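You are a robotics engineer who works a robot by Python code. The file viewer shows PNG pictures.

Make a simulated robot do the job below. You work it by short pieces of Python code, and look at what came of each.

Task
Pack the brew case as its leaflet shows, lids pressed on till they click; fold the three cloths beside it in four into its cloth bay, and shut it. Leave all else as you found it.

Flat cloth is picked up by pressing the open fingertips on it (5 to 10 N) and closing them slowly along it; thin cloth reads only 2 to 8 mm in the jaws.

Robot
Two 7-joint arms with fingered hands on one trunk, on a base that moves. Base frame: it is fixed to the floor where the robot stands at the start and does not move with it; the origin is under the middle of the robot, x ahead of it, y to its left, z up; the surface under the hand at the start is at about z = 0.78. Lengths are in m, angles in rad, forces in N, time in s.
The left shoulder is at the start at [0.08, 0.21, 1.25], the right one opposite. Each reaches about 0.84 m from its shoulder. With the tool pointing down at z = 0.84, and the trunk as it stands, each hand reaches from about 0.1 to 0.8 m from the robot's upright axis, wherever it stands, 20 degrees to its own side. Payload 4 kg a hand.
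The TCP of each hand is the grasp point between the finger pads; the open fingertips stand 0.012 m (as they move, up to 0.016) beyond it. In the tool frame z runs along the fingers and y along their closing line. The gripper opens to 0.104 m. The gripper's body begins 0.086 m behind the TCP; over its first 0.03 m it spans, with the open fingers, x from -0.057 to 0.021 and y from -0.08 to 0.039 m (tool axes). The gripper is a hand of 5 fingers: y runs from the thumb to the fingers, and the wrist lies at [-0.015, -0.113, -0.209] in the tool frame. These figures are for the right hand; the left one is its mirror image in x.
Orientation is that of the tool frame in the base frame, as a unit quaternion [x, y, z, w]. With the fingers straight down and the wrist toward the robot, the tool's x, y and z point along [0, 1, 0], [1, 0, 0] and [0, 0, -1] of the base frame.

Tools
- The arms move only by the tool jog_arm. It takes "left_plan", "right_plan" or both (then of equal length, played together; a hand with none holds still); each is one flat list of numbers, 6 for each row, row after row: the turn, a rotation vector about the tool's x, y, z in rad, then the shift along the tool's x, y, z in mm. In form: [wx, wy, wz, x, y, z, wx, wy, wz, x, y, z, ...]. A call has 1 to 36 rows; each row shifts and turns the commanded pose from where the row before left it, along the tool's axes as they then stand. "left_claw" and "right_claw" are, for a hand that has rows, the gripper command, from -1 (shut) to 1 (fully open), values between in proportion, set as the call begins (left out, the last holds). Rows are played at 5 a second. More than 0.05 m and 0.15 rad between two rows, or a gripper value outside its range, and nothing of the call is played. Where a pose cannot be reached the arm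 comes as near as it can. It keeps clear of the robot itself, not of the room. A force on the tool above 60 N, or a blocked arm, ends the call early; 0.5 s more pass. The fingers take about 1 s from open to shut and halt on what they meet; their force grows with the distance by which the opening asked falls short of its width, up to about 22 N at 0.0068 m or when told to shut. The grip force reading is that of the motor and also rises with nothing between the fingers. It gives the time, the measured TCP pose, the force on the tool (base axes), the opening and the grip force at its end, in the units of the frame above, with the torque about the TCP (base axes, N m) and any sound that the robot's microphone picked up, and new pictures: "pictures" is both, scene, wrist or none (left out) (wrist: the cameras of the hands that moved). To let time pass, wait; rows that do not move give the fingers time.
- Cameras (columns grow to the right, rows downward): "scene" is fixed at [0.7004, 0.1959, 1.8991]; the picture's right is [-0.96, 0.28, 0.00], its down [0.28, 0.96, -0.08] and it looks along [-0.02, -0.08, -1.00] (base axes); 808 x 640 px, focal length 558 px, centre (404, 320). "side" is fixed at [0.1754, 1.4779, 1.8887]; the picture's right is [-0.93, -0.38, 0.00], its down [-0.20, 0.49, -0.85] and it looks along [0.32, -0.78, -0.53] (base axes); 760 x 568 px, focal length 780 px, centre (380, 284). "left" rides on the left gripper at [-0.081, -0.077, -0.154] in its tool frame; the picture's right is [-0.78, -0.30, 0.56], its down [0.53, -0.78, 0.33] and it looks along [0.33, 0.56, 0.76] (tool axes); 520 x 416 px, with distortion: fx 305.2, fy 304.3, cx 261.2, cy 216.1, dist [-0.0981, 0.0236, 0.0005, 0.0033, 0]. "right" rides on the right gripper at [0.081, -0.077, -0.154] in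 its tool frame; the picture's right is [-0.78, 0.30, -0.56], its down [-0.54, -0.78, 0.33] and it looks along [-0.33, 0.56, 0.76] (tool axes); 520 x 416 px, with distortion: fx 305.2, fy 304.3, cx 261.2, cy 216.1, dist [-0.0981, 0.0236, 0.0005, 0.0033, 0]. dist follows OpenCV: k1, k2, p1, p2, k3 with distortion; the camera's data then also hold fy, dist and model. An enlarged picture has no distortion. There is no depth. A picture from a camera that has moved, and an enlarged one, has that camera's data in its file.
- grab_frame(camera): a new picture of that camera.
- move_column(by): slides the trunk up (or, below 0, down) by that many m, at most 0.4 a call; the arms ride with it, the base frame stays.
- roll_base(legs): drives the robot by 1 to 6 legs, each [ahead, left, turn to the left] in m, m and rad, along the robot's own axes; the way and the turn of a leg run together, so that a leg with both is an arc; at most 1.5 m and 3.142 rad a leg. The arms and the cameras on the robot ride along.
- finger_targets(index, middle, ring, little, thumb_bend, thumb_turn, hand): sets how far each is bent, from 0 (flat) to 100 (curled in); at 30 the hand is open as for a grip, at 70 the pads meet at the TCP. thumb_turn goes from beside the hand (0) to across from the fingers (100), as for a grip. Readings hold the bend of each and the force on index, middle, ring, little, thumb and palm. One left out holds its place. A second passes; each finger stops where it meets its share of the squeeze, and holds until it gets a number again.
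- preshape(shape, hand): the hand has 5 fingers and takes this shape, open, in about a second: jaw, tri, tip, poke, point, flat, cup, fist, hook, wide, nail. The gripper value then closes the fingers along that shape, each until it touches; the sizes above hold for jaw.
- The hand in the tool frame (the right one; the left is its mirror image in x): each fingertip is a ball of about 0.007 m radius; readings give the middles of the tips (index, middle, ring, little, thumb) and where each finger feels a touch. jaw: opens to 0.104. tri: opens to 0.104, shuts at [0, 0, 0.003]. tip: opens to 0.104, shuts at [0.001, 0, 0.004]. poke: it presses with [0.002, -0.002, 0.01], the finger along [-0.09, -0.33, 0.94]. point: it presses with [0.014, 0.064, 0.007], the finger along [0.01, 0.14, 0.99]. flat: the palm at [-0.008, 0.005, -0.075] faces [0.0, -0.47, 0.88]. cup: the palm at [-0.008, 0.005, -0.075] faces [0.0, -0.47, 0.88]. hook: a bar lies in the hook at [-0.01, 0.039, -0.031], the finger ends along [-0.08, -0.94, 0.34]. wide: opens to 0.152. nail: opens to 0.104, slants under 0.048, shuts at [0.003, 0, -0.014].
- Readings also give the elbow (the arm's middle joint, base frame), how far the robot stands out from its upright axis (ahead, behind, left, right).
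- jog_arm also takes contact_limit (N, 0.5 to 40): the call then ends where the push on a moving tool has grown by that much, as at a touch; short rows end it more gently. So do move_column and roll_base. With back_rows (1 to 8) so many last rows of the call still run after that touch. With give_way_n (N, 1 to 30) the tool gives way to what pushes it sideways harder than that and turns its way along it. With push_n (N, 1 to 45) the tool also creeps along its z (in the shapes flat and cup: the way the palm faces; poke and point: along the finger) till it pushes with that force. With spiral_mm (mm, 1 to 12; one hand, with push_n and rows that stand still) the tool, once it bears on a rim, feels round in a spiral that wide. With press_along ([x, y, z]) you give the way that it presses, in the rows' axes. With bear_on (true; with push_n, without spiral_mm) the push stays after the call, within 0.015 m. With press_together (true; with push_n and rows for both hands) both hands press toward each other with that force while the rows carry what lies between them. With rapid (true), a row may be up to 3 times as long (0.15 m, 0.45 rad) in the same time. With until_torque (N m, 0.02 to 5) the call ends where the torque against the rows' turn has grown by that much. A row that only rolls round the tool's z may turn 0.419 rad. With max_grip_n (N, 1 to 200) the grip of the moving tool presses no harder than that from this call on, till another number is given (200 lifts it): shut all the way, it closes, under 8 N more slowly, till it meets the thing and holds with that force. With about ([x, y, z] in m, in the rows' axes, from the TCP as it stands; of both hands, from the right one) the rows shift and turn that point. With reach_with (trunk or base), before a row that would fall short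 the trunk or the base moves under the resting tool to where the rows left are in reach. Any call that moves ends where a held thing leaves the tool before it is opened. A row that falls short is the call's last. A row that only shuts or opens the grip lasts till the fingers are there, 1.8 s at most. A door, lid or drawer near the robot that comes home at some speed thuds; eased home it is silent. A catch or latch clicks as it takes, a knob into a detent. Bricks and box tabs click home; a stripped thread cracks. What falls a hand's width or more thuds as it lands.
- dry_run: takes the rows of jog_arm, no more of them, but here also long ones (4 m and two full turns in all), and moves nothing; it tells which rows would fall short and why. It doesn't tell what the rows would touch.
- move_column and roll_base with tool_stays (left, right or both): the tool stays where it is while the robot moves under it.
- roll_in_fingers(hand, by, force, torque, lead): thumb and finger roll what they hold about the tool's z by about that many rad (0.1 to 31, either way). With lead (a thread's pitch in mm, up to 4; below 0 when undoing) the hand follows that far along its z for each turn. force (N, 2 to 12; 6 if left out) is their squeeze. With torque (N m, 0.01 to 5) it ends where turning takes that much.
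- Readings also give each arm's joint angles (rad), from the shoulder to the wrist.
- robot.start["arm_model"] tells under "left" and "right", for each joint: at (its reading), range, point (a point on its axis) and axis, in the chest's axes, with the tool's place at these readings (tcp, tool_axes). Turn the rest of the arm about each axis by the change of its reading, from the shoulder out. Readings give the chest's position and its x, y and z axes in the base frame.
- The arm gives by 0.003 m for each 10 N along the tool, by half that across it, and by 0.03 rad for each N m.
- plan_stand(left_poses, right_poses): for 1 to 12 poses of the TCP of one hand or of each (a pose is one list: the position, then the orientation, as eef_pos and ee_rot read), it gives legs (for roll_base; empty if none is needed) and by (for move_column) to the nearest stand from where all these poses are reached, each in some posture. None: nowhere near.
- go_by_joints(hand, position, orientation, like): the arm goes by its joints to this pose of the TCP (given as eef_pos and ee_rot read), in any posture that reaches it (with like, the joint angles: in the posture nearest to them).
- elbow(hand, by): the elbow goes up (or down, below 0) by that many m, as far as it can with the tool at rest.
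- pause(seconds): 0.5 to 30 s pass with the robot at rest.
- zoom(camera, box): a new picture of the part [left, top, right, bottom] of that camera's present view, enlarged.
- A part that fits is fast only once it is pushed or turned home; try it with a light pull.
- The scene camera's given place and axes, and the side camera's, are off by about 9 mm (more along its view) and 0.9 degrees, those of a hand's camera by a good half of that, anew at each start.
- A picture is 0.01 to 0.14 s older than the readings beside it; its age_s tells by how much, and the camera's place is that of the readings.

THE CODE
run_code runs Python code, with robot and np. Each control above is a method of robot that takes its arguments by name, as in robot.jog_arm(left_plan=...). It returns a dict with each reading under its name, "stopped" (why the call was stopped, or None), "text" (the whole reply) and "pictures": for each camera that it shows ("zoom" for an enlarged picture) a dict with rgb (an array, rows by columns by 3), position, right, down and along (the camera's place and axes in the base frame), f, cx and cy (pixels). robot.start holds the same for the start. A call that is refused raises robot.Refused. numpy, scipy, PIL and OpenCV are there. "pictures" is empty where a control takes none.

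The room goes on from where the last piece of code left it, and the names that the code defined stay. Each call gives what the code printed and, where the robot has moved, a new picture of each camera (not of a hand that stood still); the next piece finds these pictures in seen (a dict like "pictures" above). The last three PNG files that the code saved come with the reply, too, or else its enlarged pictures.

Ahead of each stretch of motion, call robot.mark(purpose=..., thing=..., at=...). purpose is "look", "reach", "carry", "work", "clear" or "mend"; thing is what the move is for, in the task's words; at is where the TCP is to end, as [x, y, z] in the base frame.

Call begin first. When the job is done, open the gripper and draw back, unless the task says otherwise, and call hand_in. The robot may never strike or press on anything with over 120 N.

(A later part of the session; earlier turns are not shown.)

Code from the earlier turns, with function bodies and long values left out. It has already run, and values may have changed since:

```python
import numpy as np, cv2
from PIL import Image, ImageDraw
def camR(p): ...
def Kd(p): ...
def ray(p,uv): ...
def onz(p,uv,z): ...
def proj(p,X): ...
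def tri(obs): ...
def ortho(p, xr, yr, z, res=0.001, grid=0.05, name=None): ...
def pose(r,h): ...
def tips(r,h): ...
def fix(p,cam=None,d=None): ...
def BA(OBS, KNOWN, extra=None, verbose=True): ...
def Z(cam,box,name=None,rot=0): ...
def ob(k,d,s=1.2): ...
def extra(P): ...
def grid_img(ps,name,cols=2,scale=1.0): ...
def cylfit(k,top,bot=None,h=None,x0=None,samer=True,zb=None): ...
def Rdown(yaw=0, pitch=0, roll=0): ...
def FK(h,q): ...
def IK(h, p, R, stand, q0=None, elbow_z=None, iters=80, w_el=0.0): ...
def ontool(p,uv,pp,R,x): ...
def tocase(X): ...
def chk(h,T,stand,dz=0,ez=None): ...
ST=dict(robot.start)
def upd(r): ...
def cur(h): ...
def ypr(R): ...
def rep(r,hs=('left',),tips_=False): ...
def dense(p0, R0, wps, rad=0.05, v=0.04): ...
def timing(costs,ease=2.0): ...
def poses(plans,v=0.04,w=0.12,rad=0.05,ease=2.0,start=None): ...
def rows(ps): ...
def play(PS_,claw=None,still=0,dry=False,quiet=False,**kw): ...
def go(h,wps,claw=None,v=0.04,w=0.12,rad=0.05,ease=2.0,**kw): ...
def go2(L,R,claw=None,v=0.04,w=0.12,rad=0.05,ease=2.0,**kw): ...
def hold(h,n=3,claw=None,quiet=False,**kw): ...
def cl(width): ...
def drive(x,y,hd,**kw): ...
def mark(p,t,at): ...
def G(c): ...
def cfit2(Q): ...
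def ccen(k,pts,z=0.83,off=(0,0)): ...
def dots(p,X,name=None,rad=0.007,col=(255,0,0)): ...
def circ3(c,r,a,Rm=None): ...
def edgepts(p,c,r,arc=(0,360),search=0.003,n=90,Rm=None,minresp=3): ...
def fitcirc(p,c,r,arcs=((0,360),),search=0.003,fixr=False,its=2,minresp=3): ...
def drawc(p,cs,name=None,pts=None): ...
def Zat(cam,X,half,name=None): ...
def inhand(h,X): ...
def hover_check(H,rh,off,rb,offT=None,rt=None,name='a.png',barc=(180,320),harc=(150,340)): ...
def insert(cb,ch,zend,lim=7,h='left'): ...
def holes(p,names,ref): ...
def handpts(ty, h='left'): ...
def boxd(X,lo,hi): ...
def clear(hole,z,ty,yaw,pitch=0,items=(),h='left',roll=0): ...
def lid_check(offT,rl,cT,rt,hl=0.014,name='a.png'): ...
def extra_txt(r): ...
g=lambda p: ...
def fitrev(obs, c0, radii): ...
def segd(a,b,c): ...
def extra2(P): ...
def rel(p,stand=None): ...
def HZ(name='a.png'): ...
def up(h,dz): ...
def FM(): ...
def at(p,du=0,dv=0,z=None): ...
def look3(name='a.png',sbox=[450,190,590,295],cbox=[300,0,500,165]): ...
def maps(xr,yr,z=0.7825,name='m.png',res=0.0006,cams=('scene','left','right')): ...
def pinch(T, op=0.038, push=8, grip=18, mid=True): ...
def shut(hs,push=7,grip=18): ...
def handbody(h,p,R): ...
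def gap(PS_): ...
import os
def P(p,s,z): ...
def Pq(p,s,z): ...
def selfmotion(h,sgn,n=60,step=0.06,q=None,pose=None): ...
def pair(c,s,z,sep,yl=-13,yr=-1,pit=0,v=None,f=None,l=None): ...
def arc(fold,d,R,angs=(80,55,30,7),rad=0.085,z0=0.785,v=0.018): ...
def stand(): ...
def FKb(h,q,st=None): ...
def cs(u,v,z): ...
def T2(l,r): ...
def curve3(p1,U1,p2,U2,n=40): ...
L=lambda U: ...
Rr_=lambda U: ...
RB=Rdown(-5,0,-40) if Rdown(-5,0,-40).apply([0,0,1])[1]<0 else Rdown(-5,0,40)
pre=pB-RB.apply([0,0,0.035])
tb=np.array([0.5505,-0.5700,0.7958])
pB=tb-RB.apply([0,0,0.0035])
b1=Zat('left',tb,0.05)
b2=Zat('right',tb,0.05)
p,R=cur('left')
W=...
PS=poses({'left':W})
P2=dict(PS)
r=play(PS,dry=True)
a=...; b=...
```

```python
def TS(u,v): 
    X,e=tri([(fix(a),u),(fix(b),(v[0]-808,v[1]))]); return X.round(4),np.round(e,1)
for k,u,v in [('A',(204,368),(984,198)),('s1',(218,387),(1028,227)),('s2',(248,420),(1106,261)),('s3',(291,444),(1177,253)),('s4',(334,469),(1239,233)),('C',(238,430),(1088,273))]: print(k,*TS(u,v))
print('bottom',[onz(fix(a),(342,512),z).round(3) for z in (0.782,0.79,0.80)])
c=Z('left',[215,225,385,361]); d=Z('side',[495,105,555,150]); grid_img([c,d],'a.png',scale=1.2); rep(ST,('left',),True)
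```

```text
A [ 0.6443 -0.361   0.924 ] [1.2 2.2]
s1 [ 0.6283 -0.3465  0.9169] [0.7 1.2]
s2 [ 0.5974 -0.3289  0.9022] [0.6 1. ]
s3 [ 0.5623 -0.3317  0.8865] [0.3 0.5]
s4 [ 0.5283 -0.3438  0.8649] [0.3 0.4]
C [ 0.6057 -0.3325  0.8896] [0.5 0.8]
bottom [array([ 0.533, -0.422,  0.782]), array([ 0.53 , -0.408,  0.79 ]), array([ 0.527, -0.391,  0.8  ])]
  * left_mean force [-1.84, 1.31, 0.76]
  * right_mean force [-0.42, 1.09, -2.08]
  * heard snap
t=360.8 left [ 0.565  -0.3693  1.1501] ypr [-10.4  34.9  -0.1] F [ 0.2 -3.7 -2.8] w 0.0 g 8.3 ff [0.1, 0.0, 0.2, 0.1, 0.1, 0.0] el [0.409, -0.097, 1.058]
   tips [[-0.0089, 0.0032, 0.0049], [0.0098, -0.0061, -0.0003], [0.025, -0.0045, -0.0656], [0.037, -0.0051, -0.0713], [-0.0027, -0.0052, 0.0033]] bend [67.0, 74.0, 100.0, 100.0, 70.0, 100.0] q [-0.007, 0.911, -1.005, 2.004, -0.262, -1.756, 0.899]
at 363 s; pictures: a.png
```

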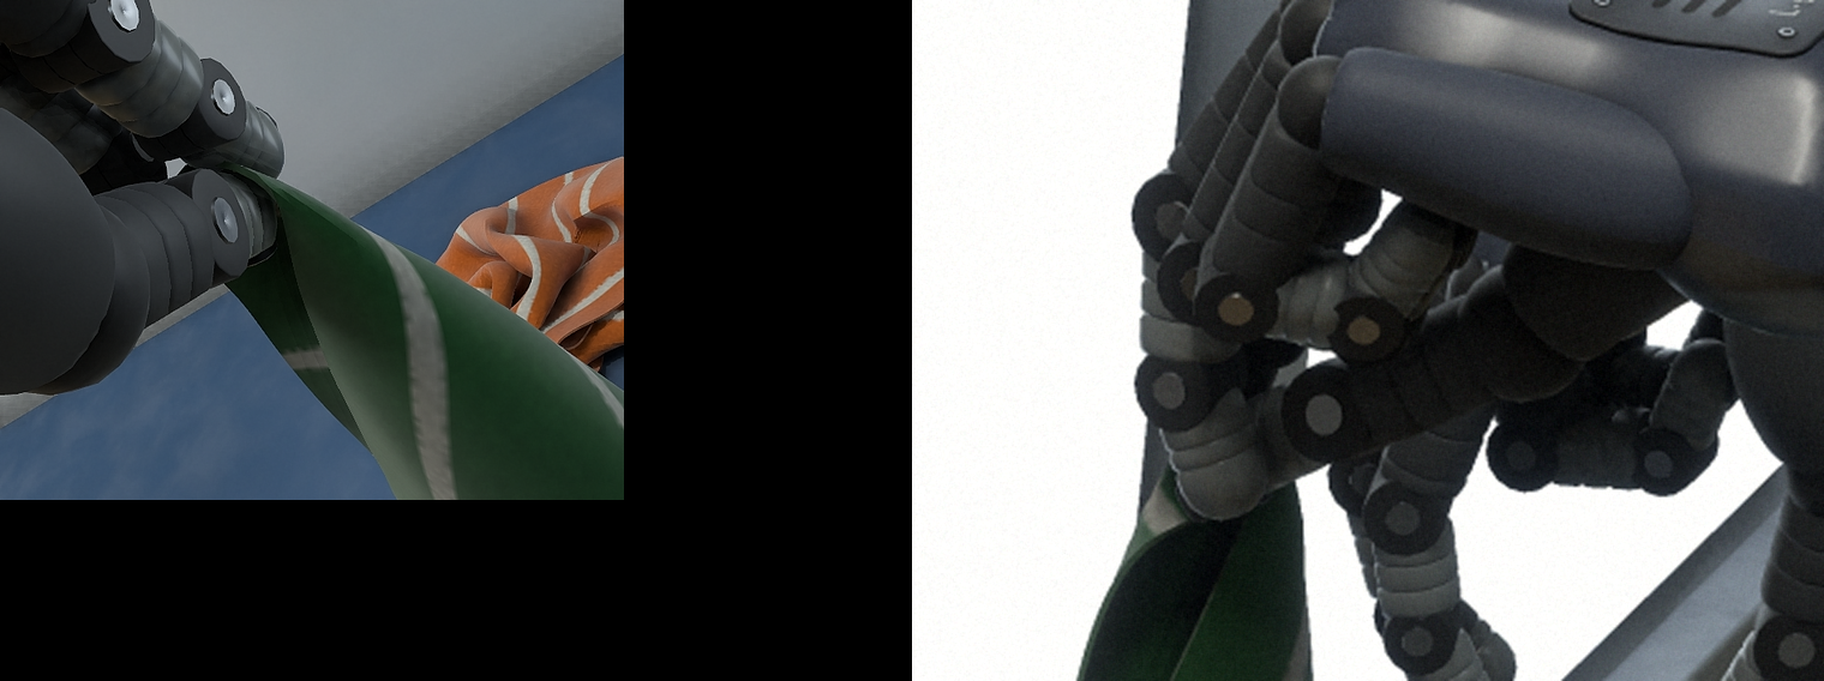

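```python
ST.pop('heard',None)
p,R=cur('left')
Lw=[([0.59,-0.42,1.175],R,0.025),([0.625,-0.51,1.172],R,0.025)]
Rw=[([0.555,-0.73,0.96],Rdown(35,5),0.03),([0.56,-0.75,0.93],Rdown(75,15),0.03)]
PS=poses({'left':Lw,'right':Rw},w=0.14); gap(PS); r=play(PS,dry=True)
if 'every row' in r['text']:
    mark('work','green cloth: lay it out',Lw[-1][0]); play(PS,claw={'right':cl(0.03)})
    a=Z('side',[440,80,620,260]); c=G('right'); grid_img([g(a),c],'a.png',scale=1.3)
```

```text
hand gap 0.146, tcp distance 0.341..0.369
dry 12 rows: every row is in reach
t=366.3 left [ 0.6258 -0.5105  1.1725] ypr [-10.2  35.4   0. ] F [-2.6  1.1 -0.5] w 0.0 g 8.1 ff [0.0, 0.0, 0.0, 0.1, 0.1, 0.1] el [0.429, -0.196, 1.127]
t=366.3 right [ 0.56   -0.7503  0.93  ] ypr [75.  15.1  0. ] F [ 0.   1.2 -1.1] w 0.0293 g 0.0 ff [0.0, 0.1, 0.1, 0.1, 0.1, 0.1] el [0.304, -0.712, 1.12]
at 366 s; pictures: scene, right, left, side, a.png
```

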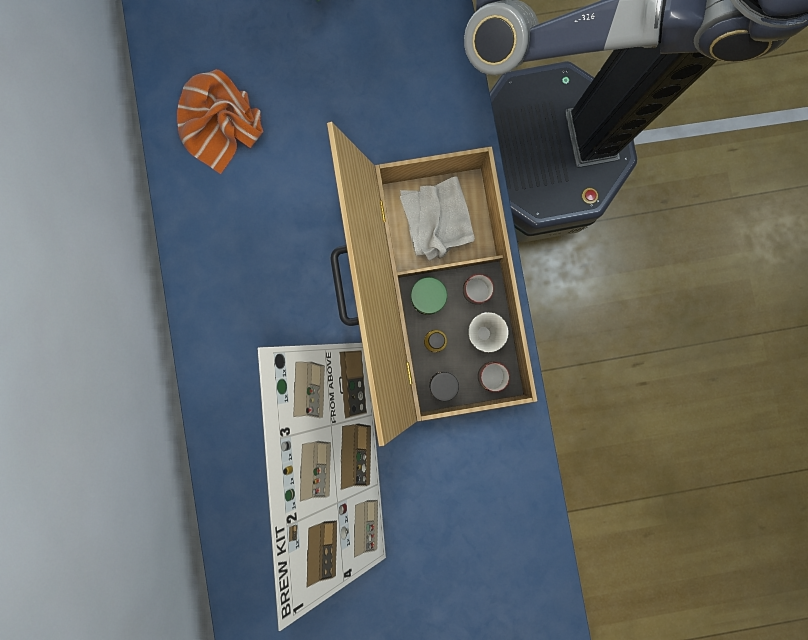

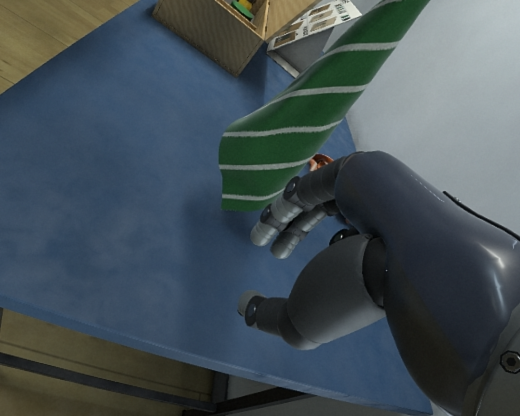

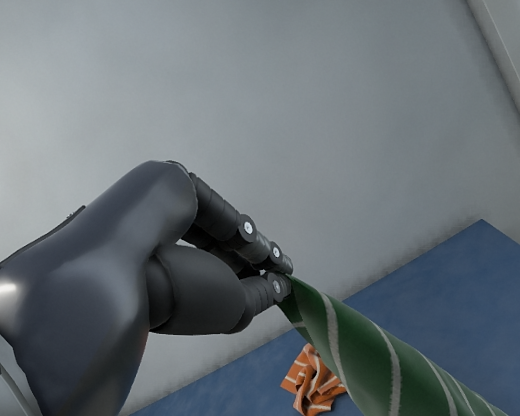

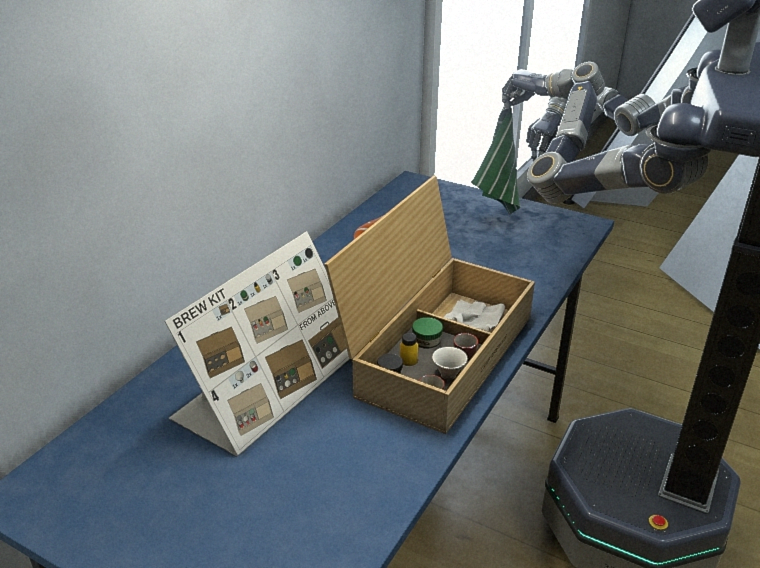

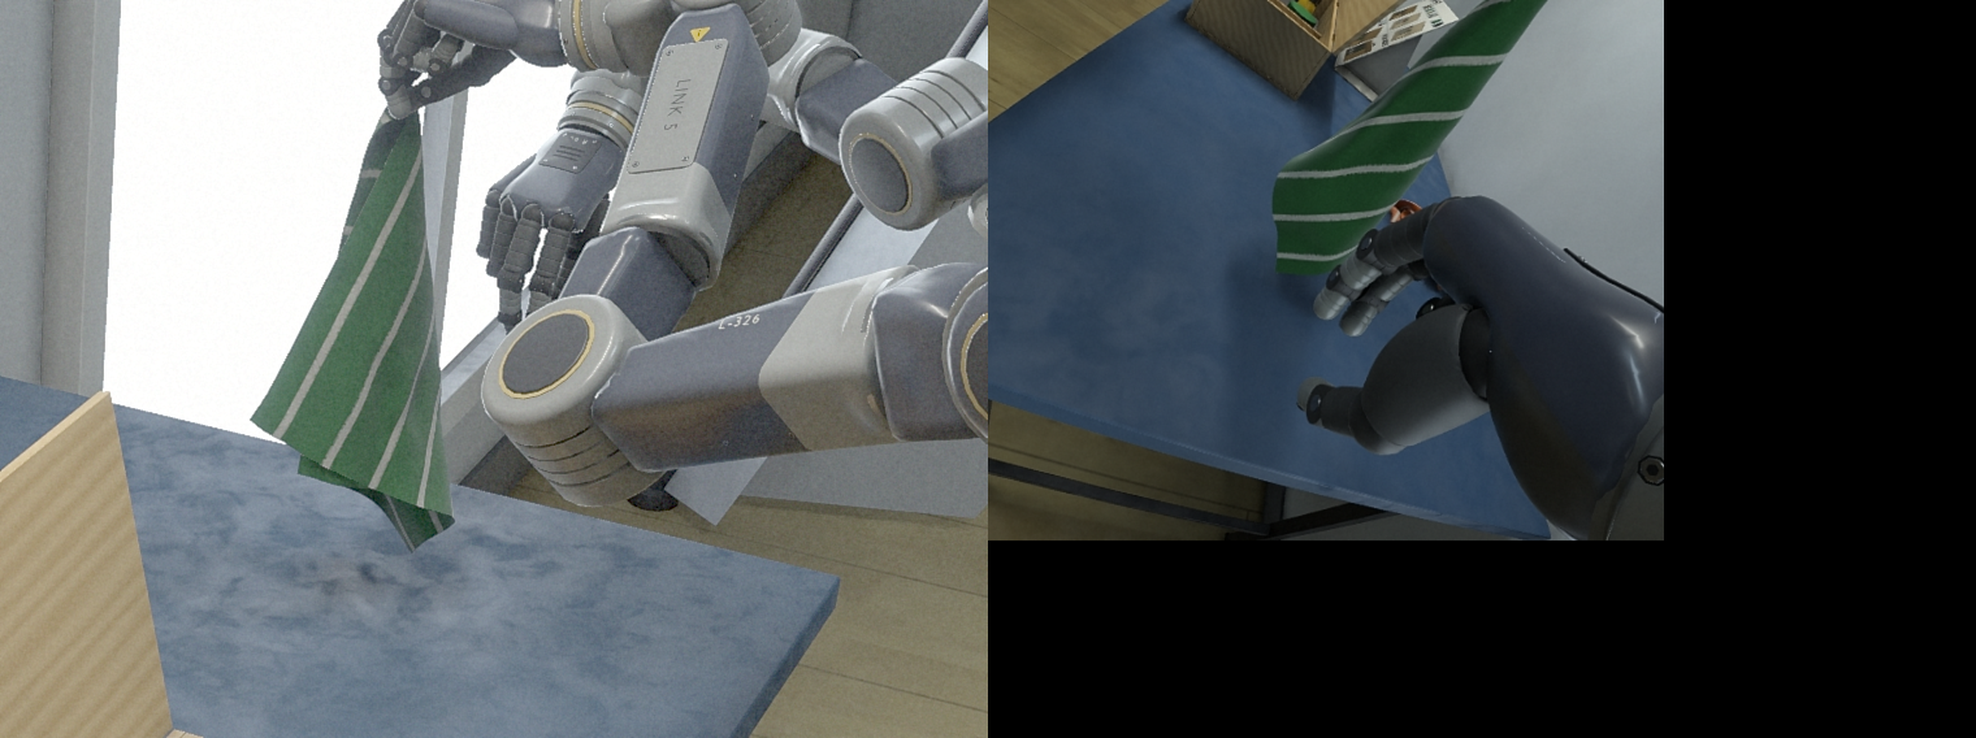

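```python
Dp,e=tri([(fix(a),(415/1.3,552/1.3)),(fix(c),(222,210))]); print(Dp,e)
print('bend',tri([(fix(a),(455/1.3,518/1.3)),(fix(c),(219,140))]))
p,R=cur('left')
d=np.array([np.cos(np.radians(121)),np.sin(np.radians(121)),0])
def Pd(s,z): q=p+d*s; q[2]=z; return q
W=[(Pd(0.025,1.145),Rdown(-10,33),0.022),(Pd(0.07,1.10),Rdown(-10,28),0.025),(Pd(0.22,0.95),Rdown(-10,12),0.028),(Pd(0.33,0.845),Rdown(-10,0),0.025)]
print(W[-1][0]); r=go('left',W,dry=True)
if 'every row' in r['text']:
    mark('work','green cloth: lay it out',W[-1][0]); go('left',W)
    maps((0.36,0.76),(-0.68,-0.18),res=0.0009,z=0.785)
```

```text
[ 0.6032 -0.5949  0.8071] [0.716363245329613, 0.5429781701308096]
bend (array([ 0.5647, -0.5445,  0.8642]), [2.078509166241655, 1.6046187534968637])
[ 0.4558 -0.2276  0.845 ]
dry 20 rows: every row is in reach
t=373.6 left [ 0.4531 -0.2275  0.8452] ypr [-10.   -0.4   0. ] F [-0.3  1.4 -0.7] w 0.0 g 8.3 ff [0.1, 0.1, 0.0, 0.0, 0.0, 0.0] el [0.056, -0.142, 0.981]
   off target left [-2.7  0.1  0.2]
at 374 s; pictures: scene, left, side, m.png
```

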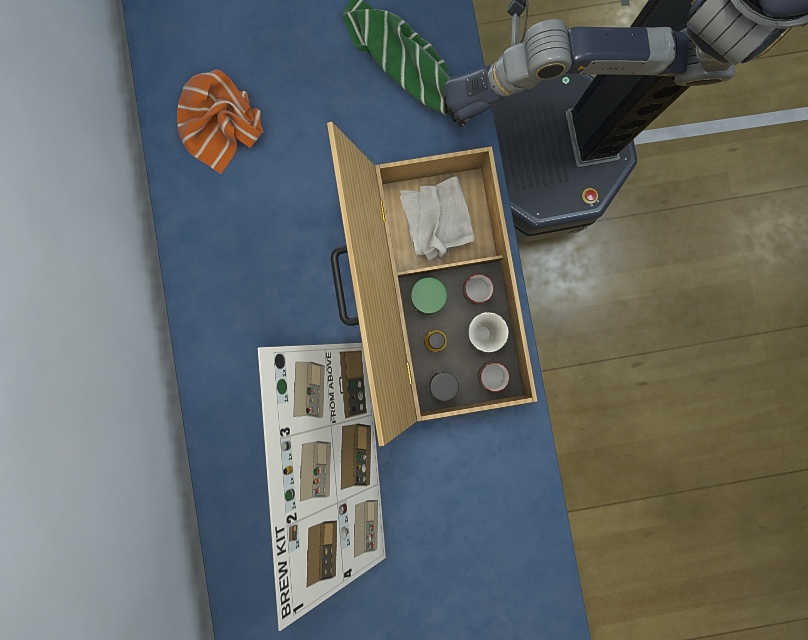

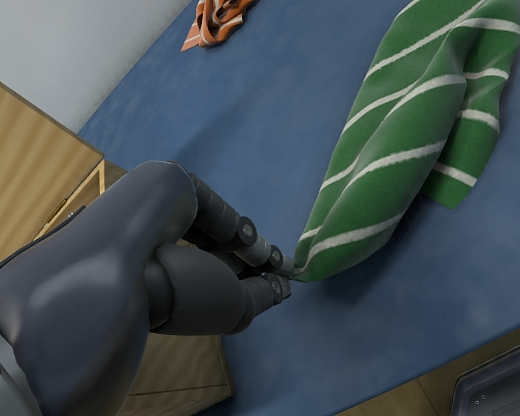

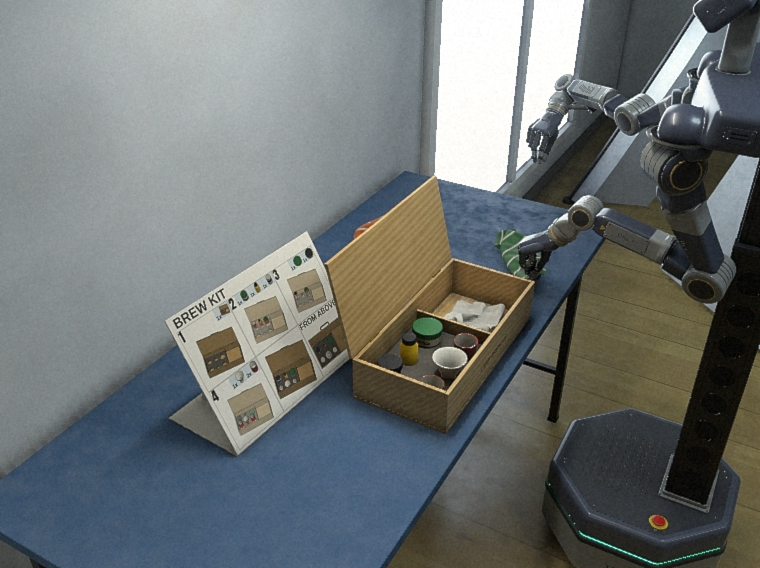

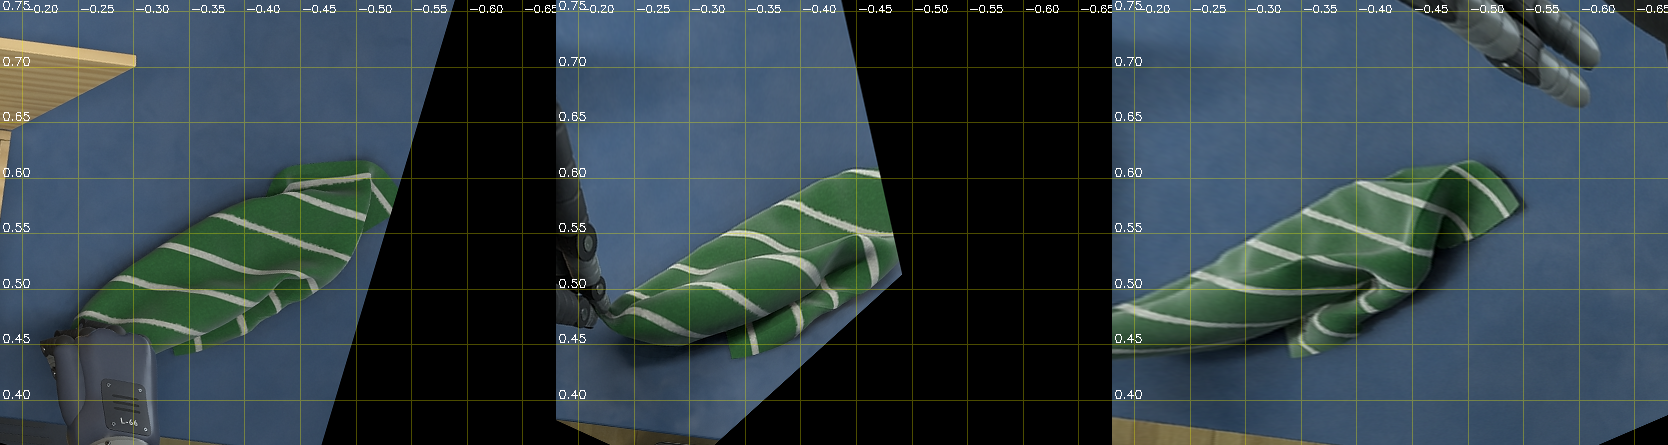

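```python
a=Z('scene',[335,0,475,112]); b=Z('left',[340,0,520,230]); c=Zat('right',[0.55,-0.46,0.79],0.13); d=Z('side',[485,220,560,280])
grid_img([a,g(d)],'a.png'); grid_img([b,c],'b.png',scale=1.7)
```

```text
at 374 s; pictures: a.png, b.png
```

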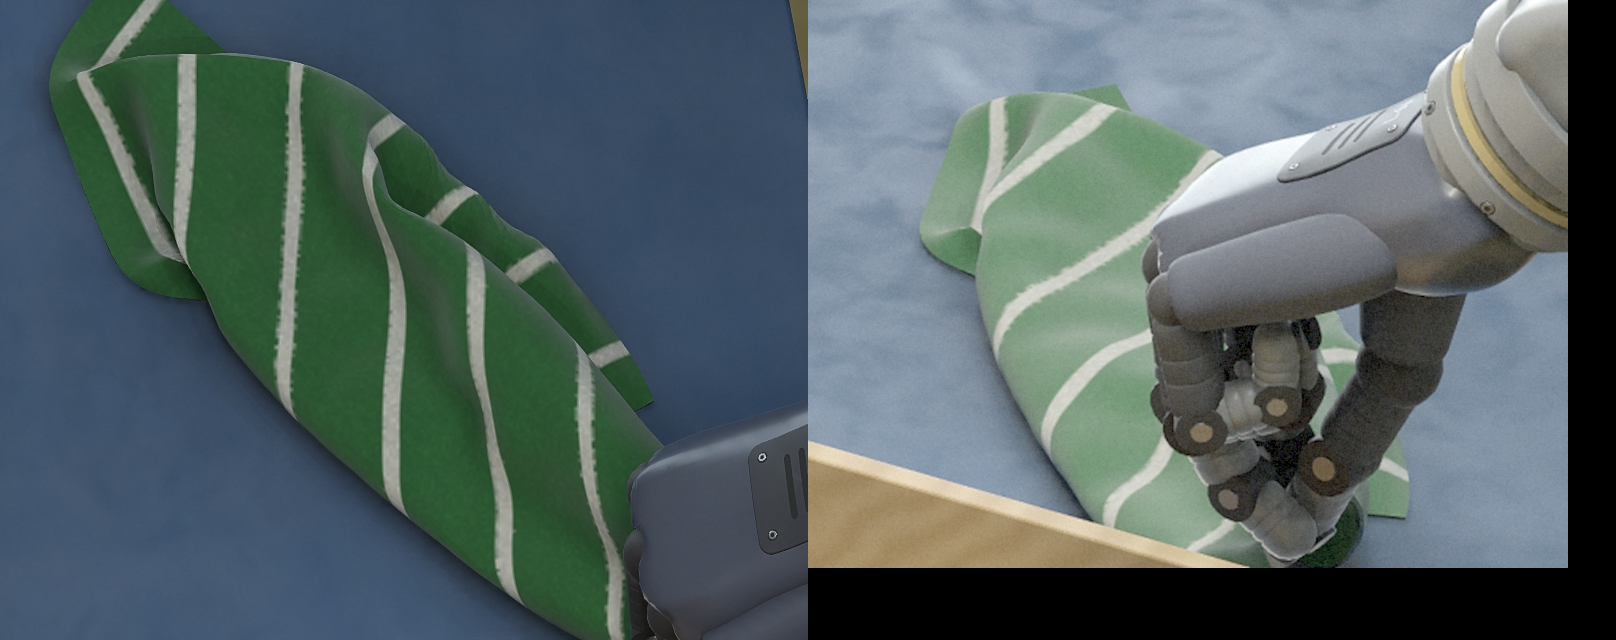

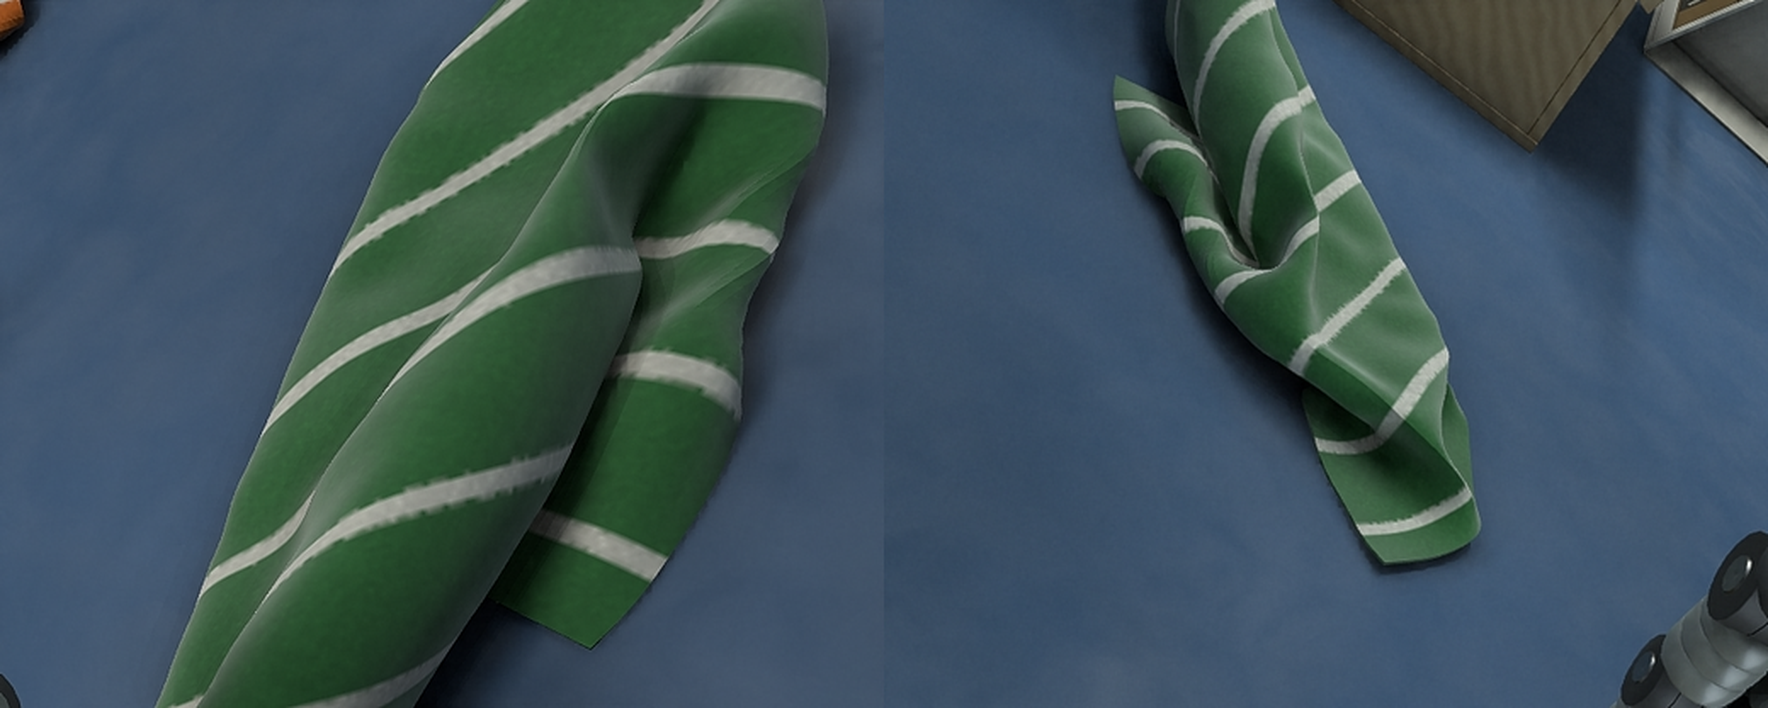

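```python
p,R=cur('left')
Lw=[([0.52,-0.245,0.855],Rdown(-5,0),0.02),([0.585,-0.285,0.85],Rdown(0,0),0.02)]
Rw=[([0.575,-0.66,0.90],Rdown(52,6),0.03),([0.59,-0.575,0.865],Rdown(32,0.4),0.03)]
PS=poses({'left':Lw,'right':Rw},w=0.14); gap(PS); r=play(PS,dry=True)
if 'every row' in r['text']:
    mark('work','green cloth: lay it out',Lw[-1][0]); play(PS)
    maps((0.38,0.68),(-0.62,-0.22),res=0.0007,z=0.783)
```

```text
hand gap 0.130, tcp distance 0.290..0.540
dry 10 rows: every row is in reach
t=376.1 left [ 0.586  -0.285   0.8513] ypr [-0.2  0.3  0. ] F [ 0.2  0.6 -2. ] w 0.0 g 8.5 ff [0.0, 0.0, 0.0, 0.0, 0.0, 0.0] el [0.297, -0.037, 0.978]
t=376.1 right [ 0.5903 -0.5751  0.8645] ypr [32.1  0.1 -0.2] F [-1.   0.3 -1.2] w 0.0293 g 0.1 ff [0.0, 0.1, 0.1, 0.0, 0.0, 0.0] el [0.2201, -0.592, 0.976]
   off target left [1.  0.  1.3]
at 376 s; pictures: scene, right, left, side, m.png
```

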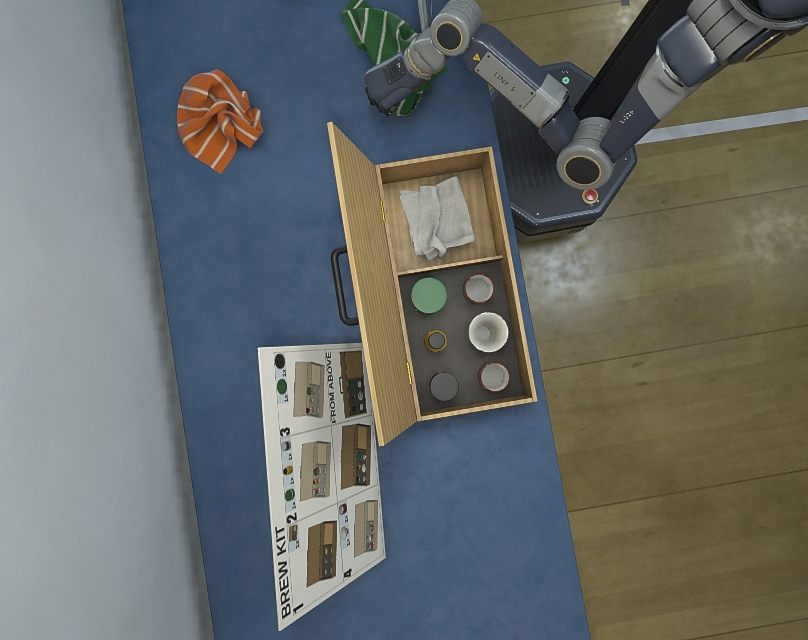

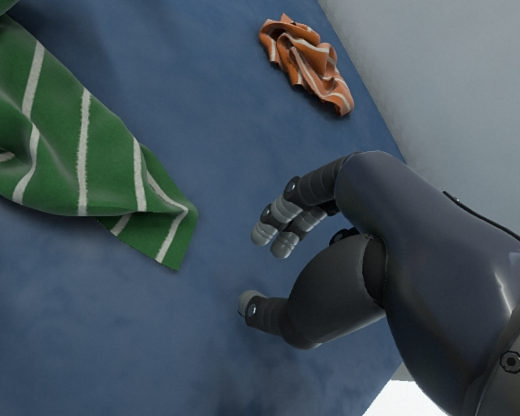

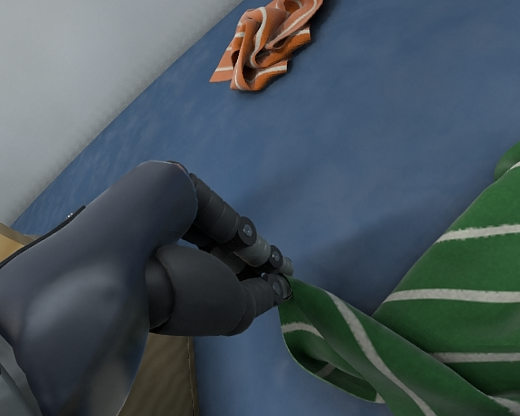

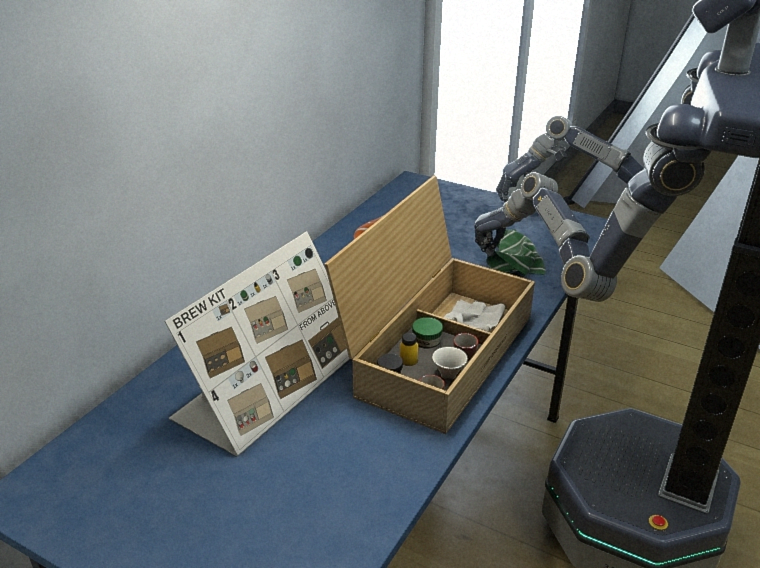

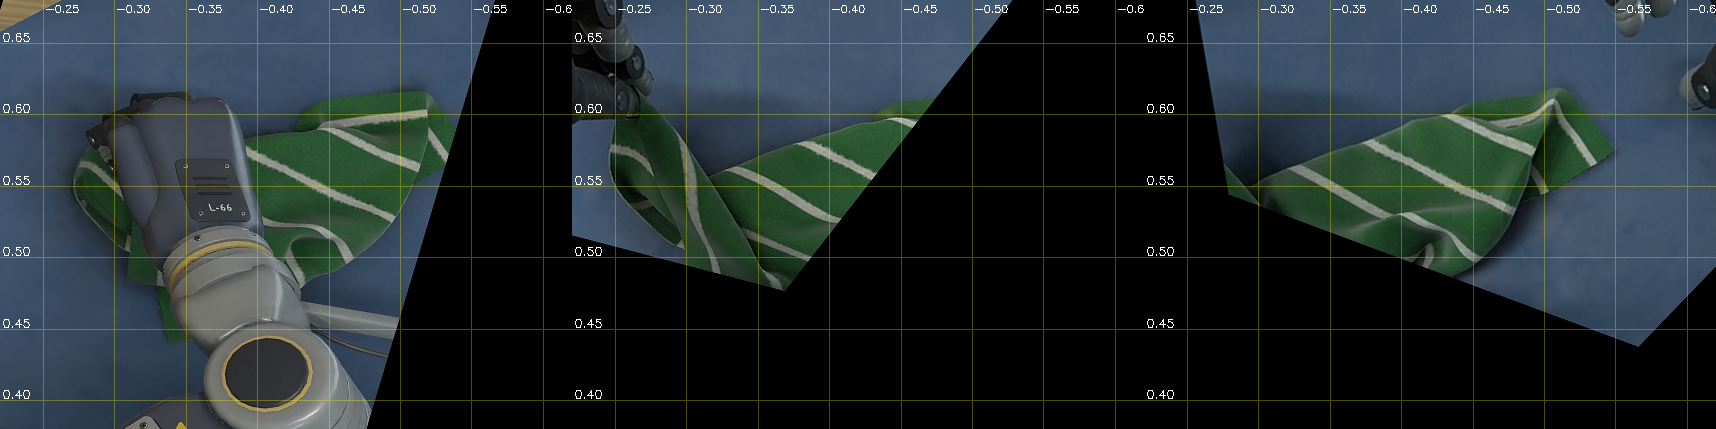

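```python
p,R=cur('left')
go('left',[([0.615,-0.29,0.825],Rdown(0,0),0.015)],quiet=True)
hold('left',2,claw=cl(0.026),max_grip_n=200,quiet=True)
mark('reach','green cloth: near corner',[0.462,-0.347,0.794])
W=[([0.61,-0.285,0.87],Rdown(0,0),0.025),([0.52,-0.31,0.895],Rdown(8,0),0.035),([0.455,-0.335,0.865],Rdown(14,0),0.03)]
PS=poses({'left':W}); P2=dict(PS); P2['right']=[cur('right')]*len(PS['left']); gap(P2); r=play(PS,dry=True)
if 'every row' in r['text']:
    play(PS)
    a=Zat('left',[0.46,-0.36,0.785],0.06); b=Zat('right',[0.58,-0.52,0.785],0.06)
    ortho(fix(a),(0.41,0.53),(-0.42,-0.30),0.783,0.0002,0.01,'t1.png'); ortho(fix(b),(0.52,0.64),(-0.58,-0.46),0.783,0.0002,0.01,'t2.png')
    grid_img([np.array(Image.open(f)) for f in ('t1.png','t2.png')],'a.png'); os.remove('t1.png'); os.remove('t2.png')
```

```text
hand gap 0.085, tcp distance 0.274..0.290
dry 9 rows: every row is in reach
t=381.7 left [ 0.4548 -0.3343  0.8651] ypr [13.6  0.3 -0.2] F [-0.9  0.9  0.2] w 0.026 g 0.0 ff [0.0, 0.0, 0.1, 0.0, 0.0, 0.0] el [0.274, -0.072, 0.965]
at 382 s; pictures: scene, left, side, a.png
```

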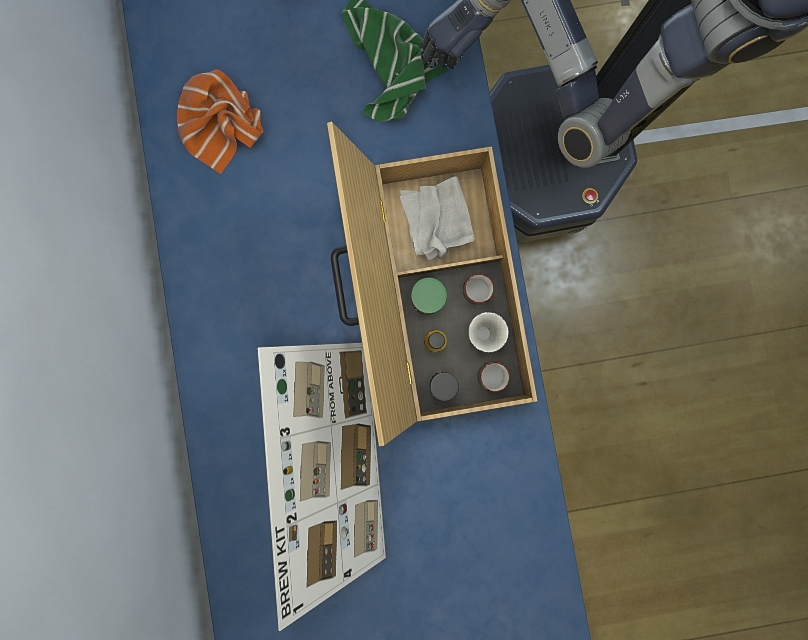

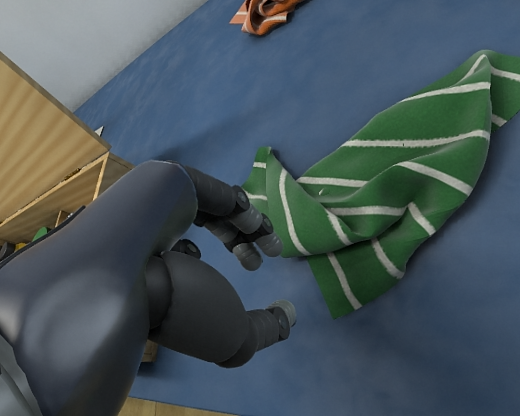

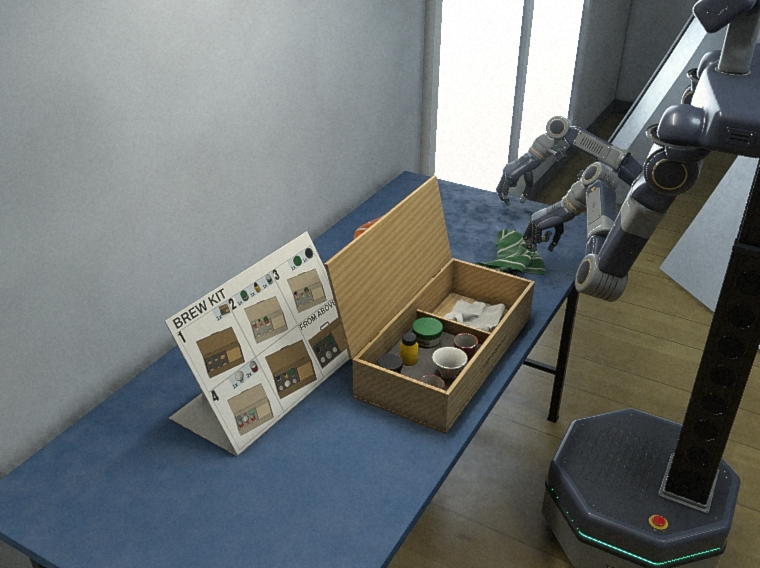

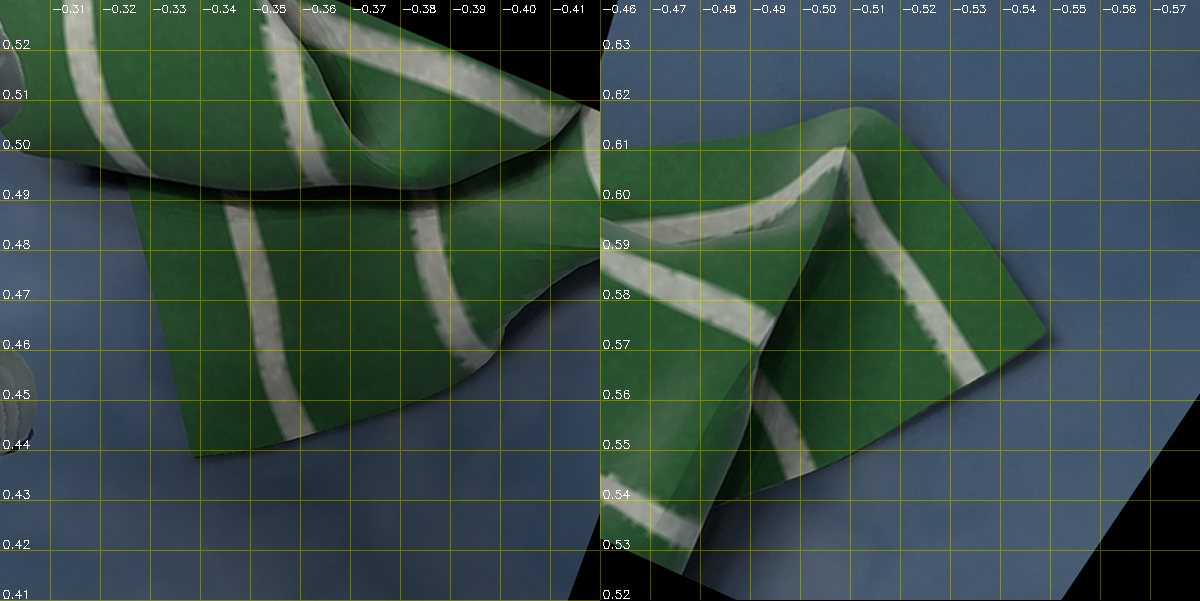

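```python
def U(a): return np.array([np.cos(np.radians(a)),np.sin(np.radians(a))])
tl=np.array([0.4385,-0.3385])+0.0245*U(14)+0.013*U(-76); tr=np.array([0.574,-0.549])+0.024*U(35)+0.0115*U(125)
RLp,RRp=Rdown(14,0),Rdown(35,0.4)
pl={'left':[([*(tl-0.006*U(14)),0.83],RLp,0.03),([*tl,0.798],RLp,0.012)],'right':[([*(tr-0.003*U(90)),0.83],RRp,0.03),([*tr,0.798],RRp,0.012)]}
PS=poses(pl,rad=0.015,ease=1.5); gap(PS); r=play(PS,dry=True)
if 'every row' in r['text']:
    mark('reach','green cloth: two corners',[*tl,0.794]); hs=['left','right']
    play(PS,claw={h:cl(0.027) for h in hs},quiet=True,max_grip_n=200)
    hold(hs,6,push_n=8.5)
    hold(hs,2,claw=cl(0.013),push_n=8.5,quiet=True)
    hold(hs,3,claw=-1,push_n=6,max_grip_n=18)
    a,b=HZ()
```

```text
hand gap 0.035, tcp distance 0.218..0.277
dry 7 rows: every row is in reach
  * left_mean force [-1.35, 0.76, 4.83]
  * right_mean force [-0.64, -0.76, 4.81]
t=385.1 left [ 0.4664 -0.3458  0.7926] ypr [14.2  0.3 -0.2] F [-1.7  1.1 10. ] w 0.0282 g 0.1 ff [0.0, 0.1, 0.1, 0.0, 0.0, 0.0] el [0.265, -0.073, 0.962]
t=385.1 right [ 0.5871 -0.5257  0.7929] ypr [34.5  0.6 -0.3] F [-1.3 -0.9  7.9] w 0.0264 g 0.0 ff [0.0, 0.0, 0.0, 0.0, 0.1, 0.0] el [0.202, -0.568, 0.965]
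  * left_mean force [-0.91, 1.6, 6.64]
  * right_mean force [0.32, -1.57, 5.88]
t=387.3 left [ 0.4661 -0.3456  0.7914] ypr [14.2 -0.   0. ] F [-1.2  1.1  6.1] w 0.0055 g 17.6 ff [0.1, 0.0, 0.0, 0.0, 0.1, 0.0] el [0.266, -0.073, 0.962]
t=387.3 right [ 0.5877 -0.5259  0.7914] ypr [34.5  0.9 -0.3] F [ 0.  -1.9  6.7] w 0.0068 g 18.3 ff [0.1, 0.1, 0.0, 0.0, 0.0, 0.1] el [0.202, -0.568, 0.965]
at 387 s; pictures: scene, right, left, side, a.png
```

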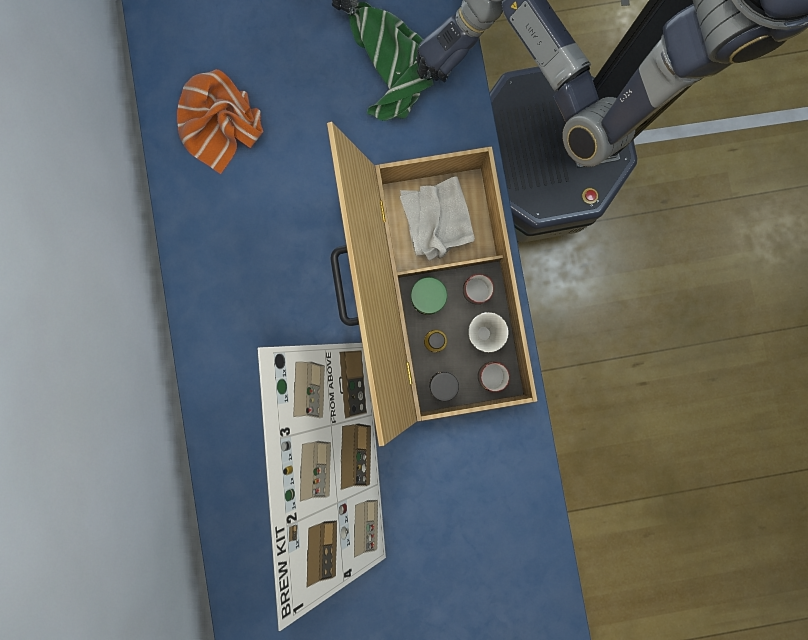

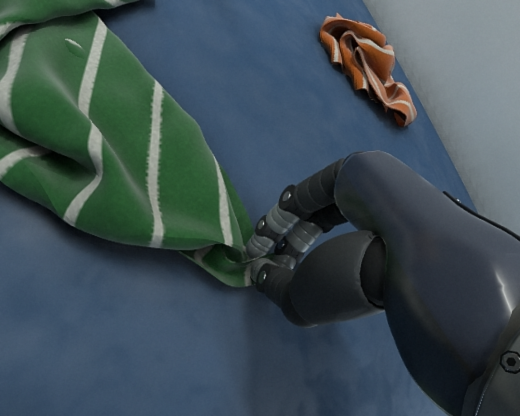

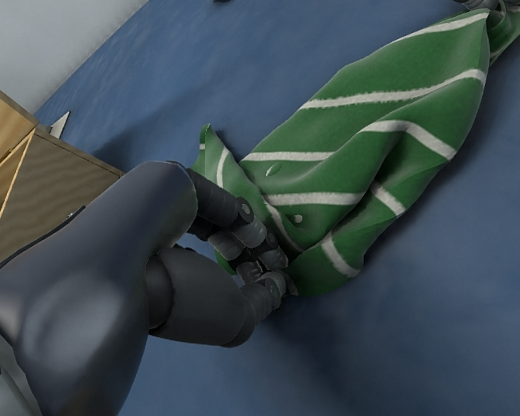

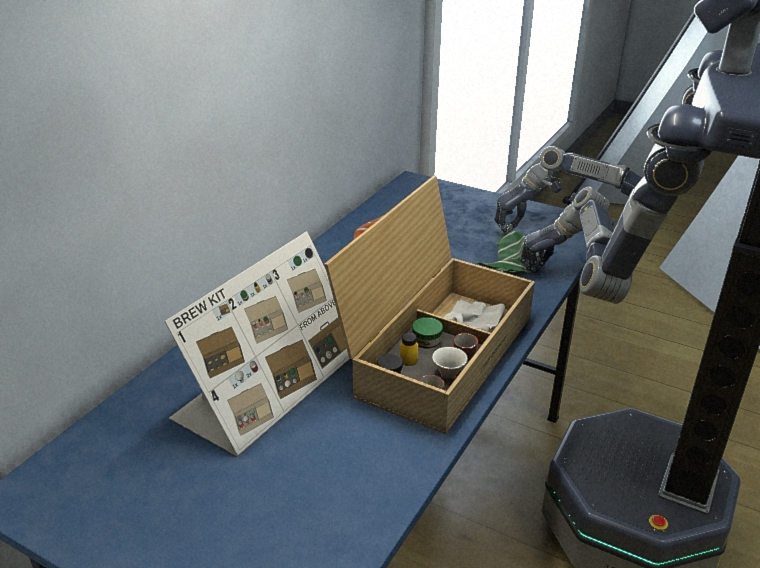

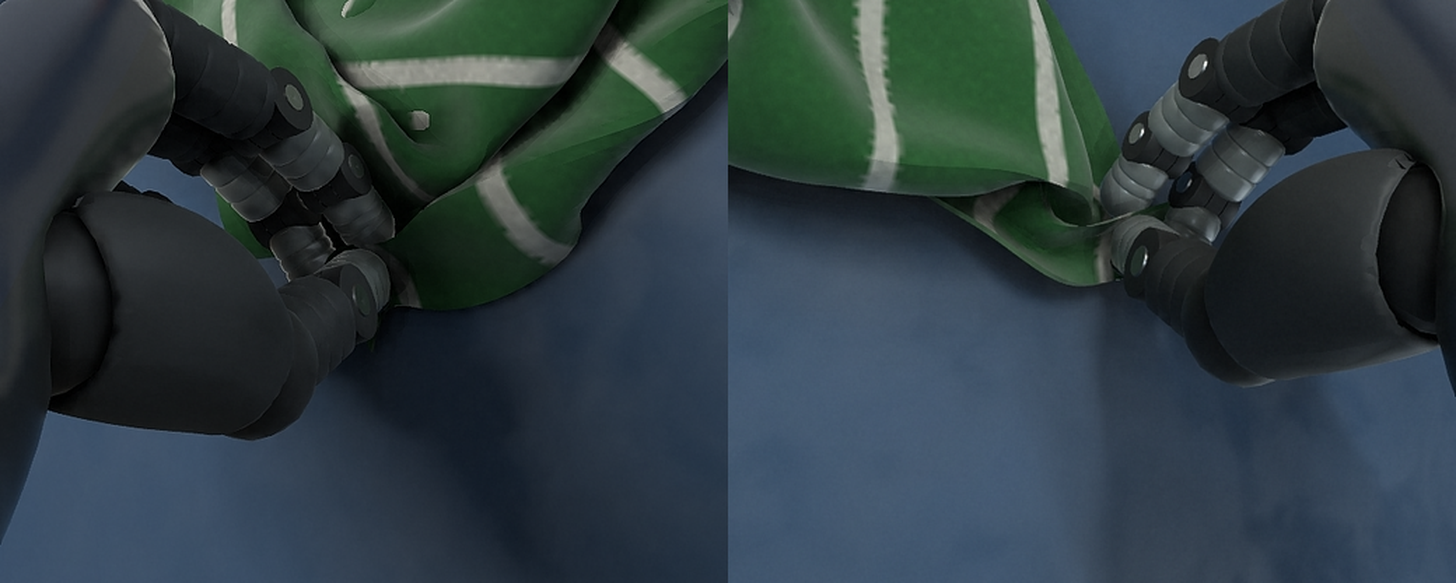

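```python
pL,RL=cur('left'); pR,RR=cur('right')
C0=np.array([0.50,-0.42])
a,b=pair(C0,0,1.055,0.243,yl=-10,yr=-4,pit=6,v=0.03)
Lw=[(pL+[0,0.003,0.05],RL,0.018),([0.49,-0.318,0.95],Rdown(2,3),0.03),a]
Rw=[(pR+[0,-0.003,0.05],RR,0.018),([0.54,-0.543,0.95],Rdown(14,3),0.03),b]
PS=poses({'left':Lw,'right':Rw}); gap(PS); r=play(PS,dry=True)
if 'every row' in r['text']:
    mark('work','green cloth: spread it',a[0]); play(PS)
    a,b=look3('a.png',sbox=[460,110,620,280],cbox=[330,0,490,128])
```

```text
hand gap 0.029, tcp distance 0.217..0.243
dry 13 rows: every row is in reach
t=390.7 left [ 0.5159 -0.2996  1.0514] ypr [-10.    5.8   0.2] F [-1.   2.7 -0.2] w 0.0031 g 18.0 ff [0.1, 0.0, 0.1, 0.0, 0.0, 0.1] el [0.375, -0.062, 1.024]
t=390.7 right [ 0.4869 -0.5399  1.0522] ypr [-3.6  5.5  0. ] F [ 0.2 -0.3 -2.1] w 0.0 g 17.8 ff [0.1, 0.0, 0.1, 0.1, 0.0, 0.0] el [0.231, -0.578, 0.976]
   off target left [ 1.1 -0.2 -3.6]
   off target right [ 1.7  0.7 -2.8]
at 391 s; pictures: scene, right, left, side, a.png
```

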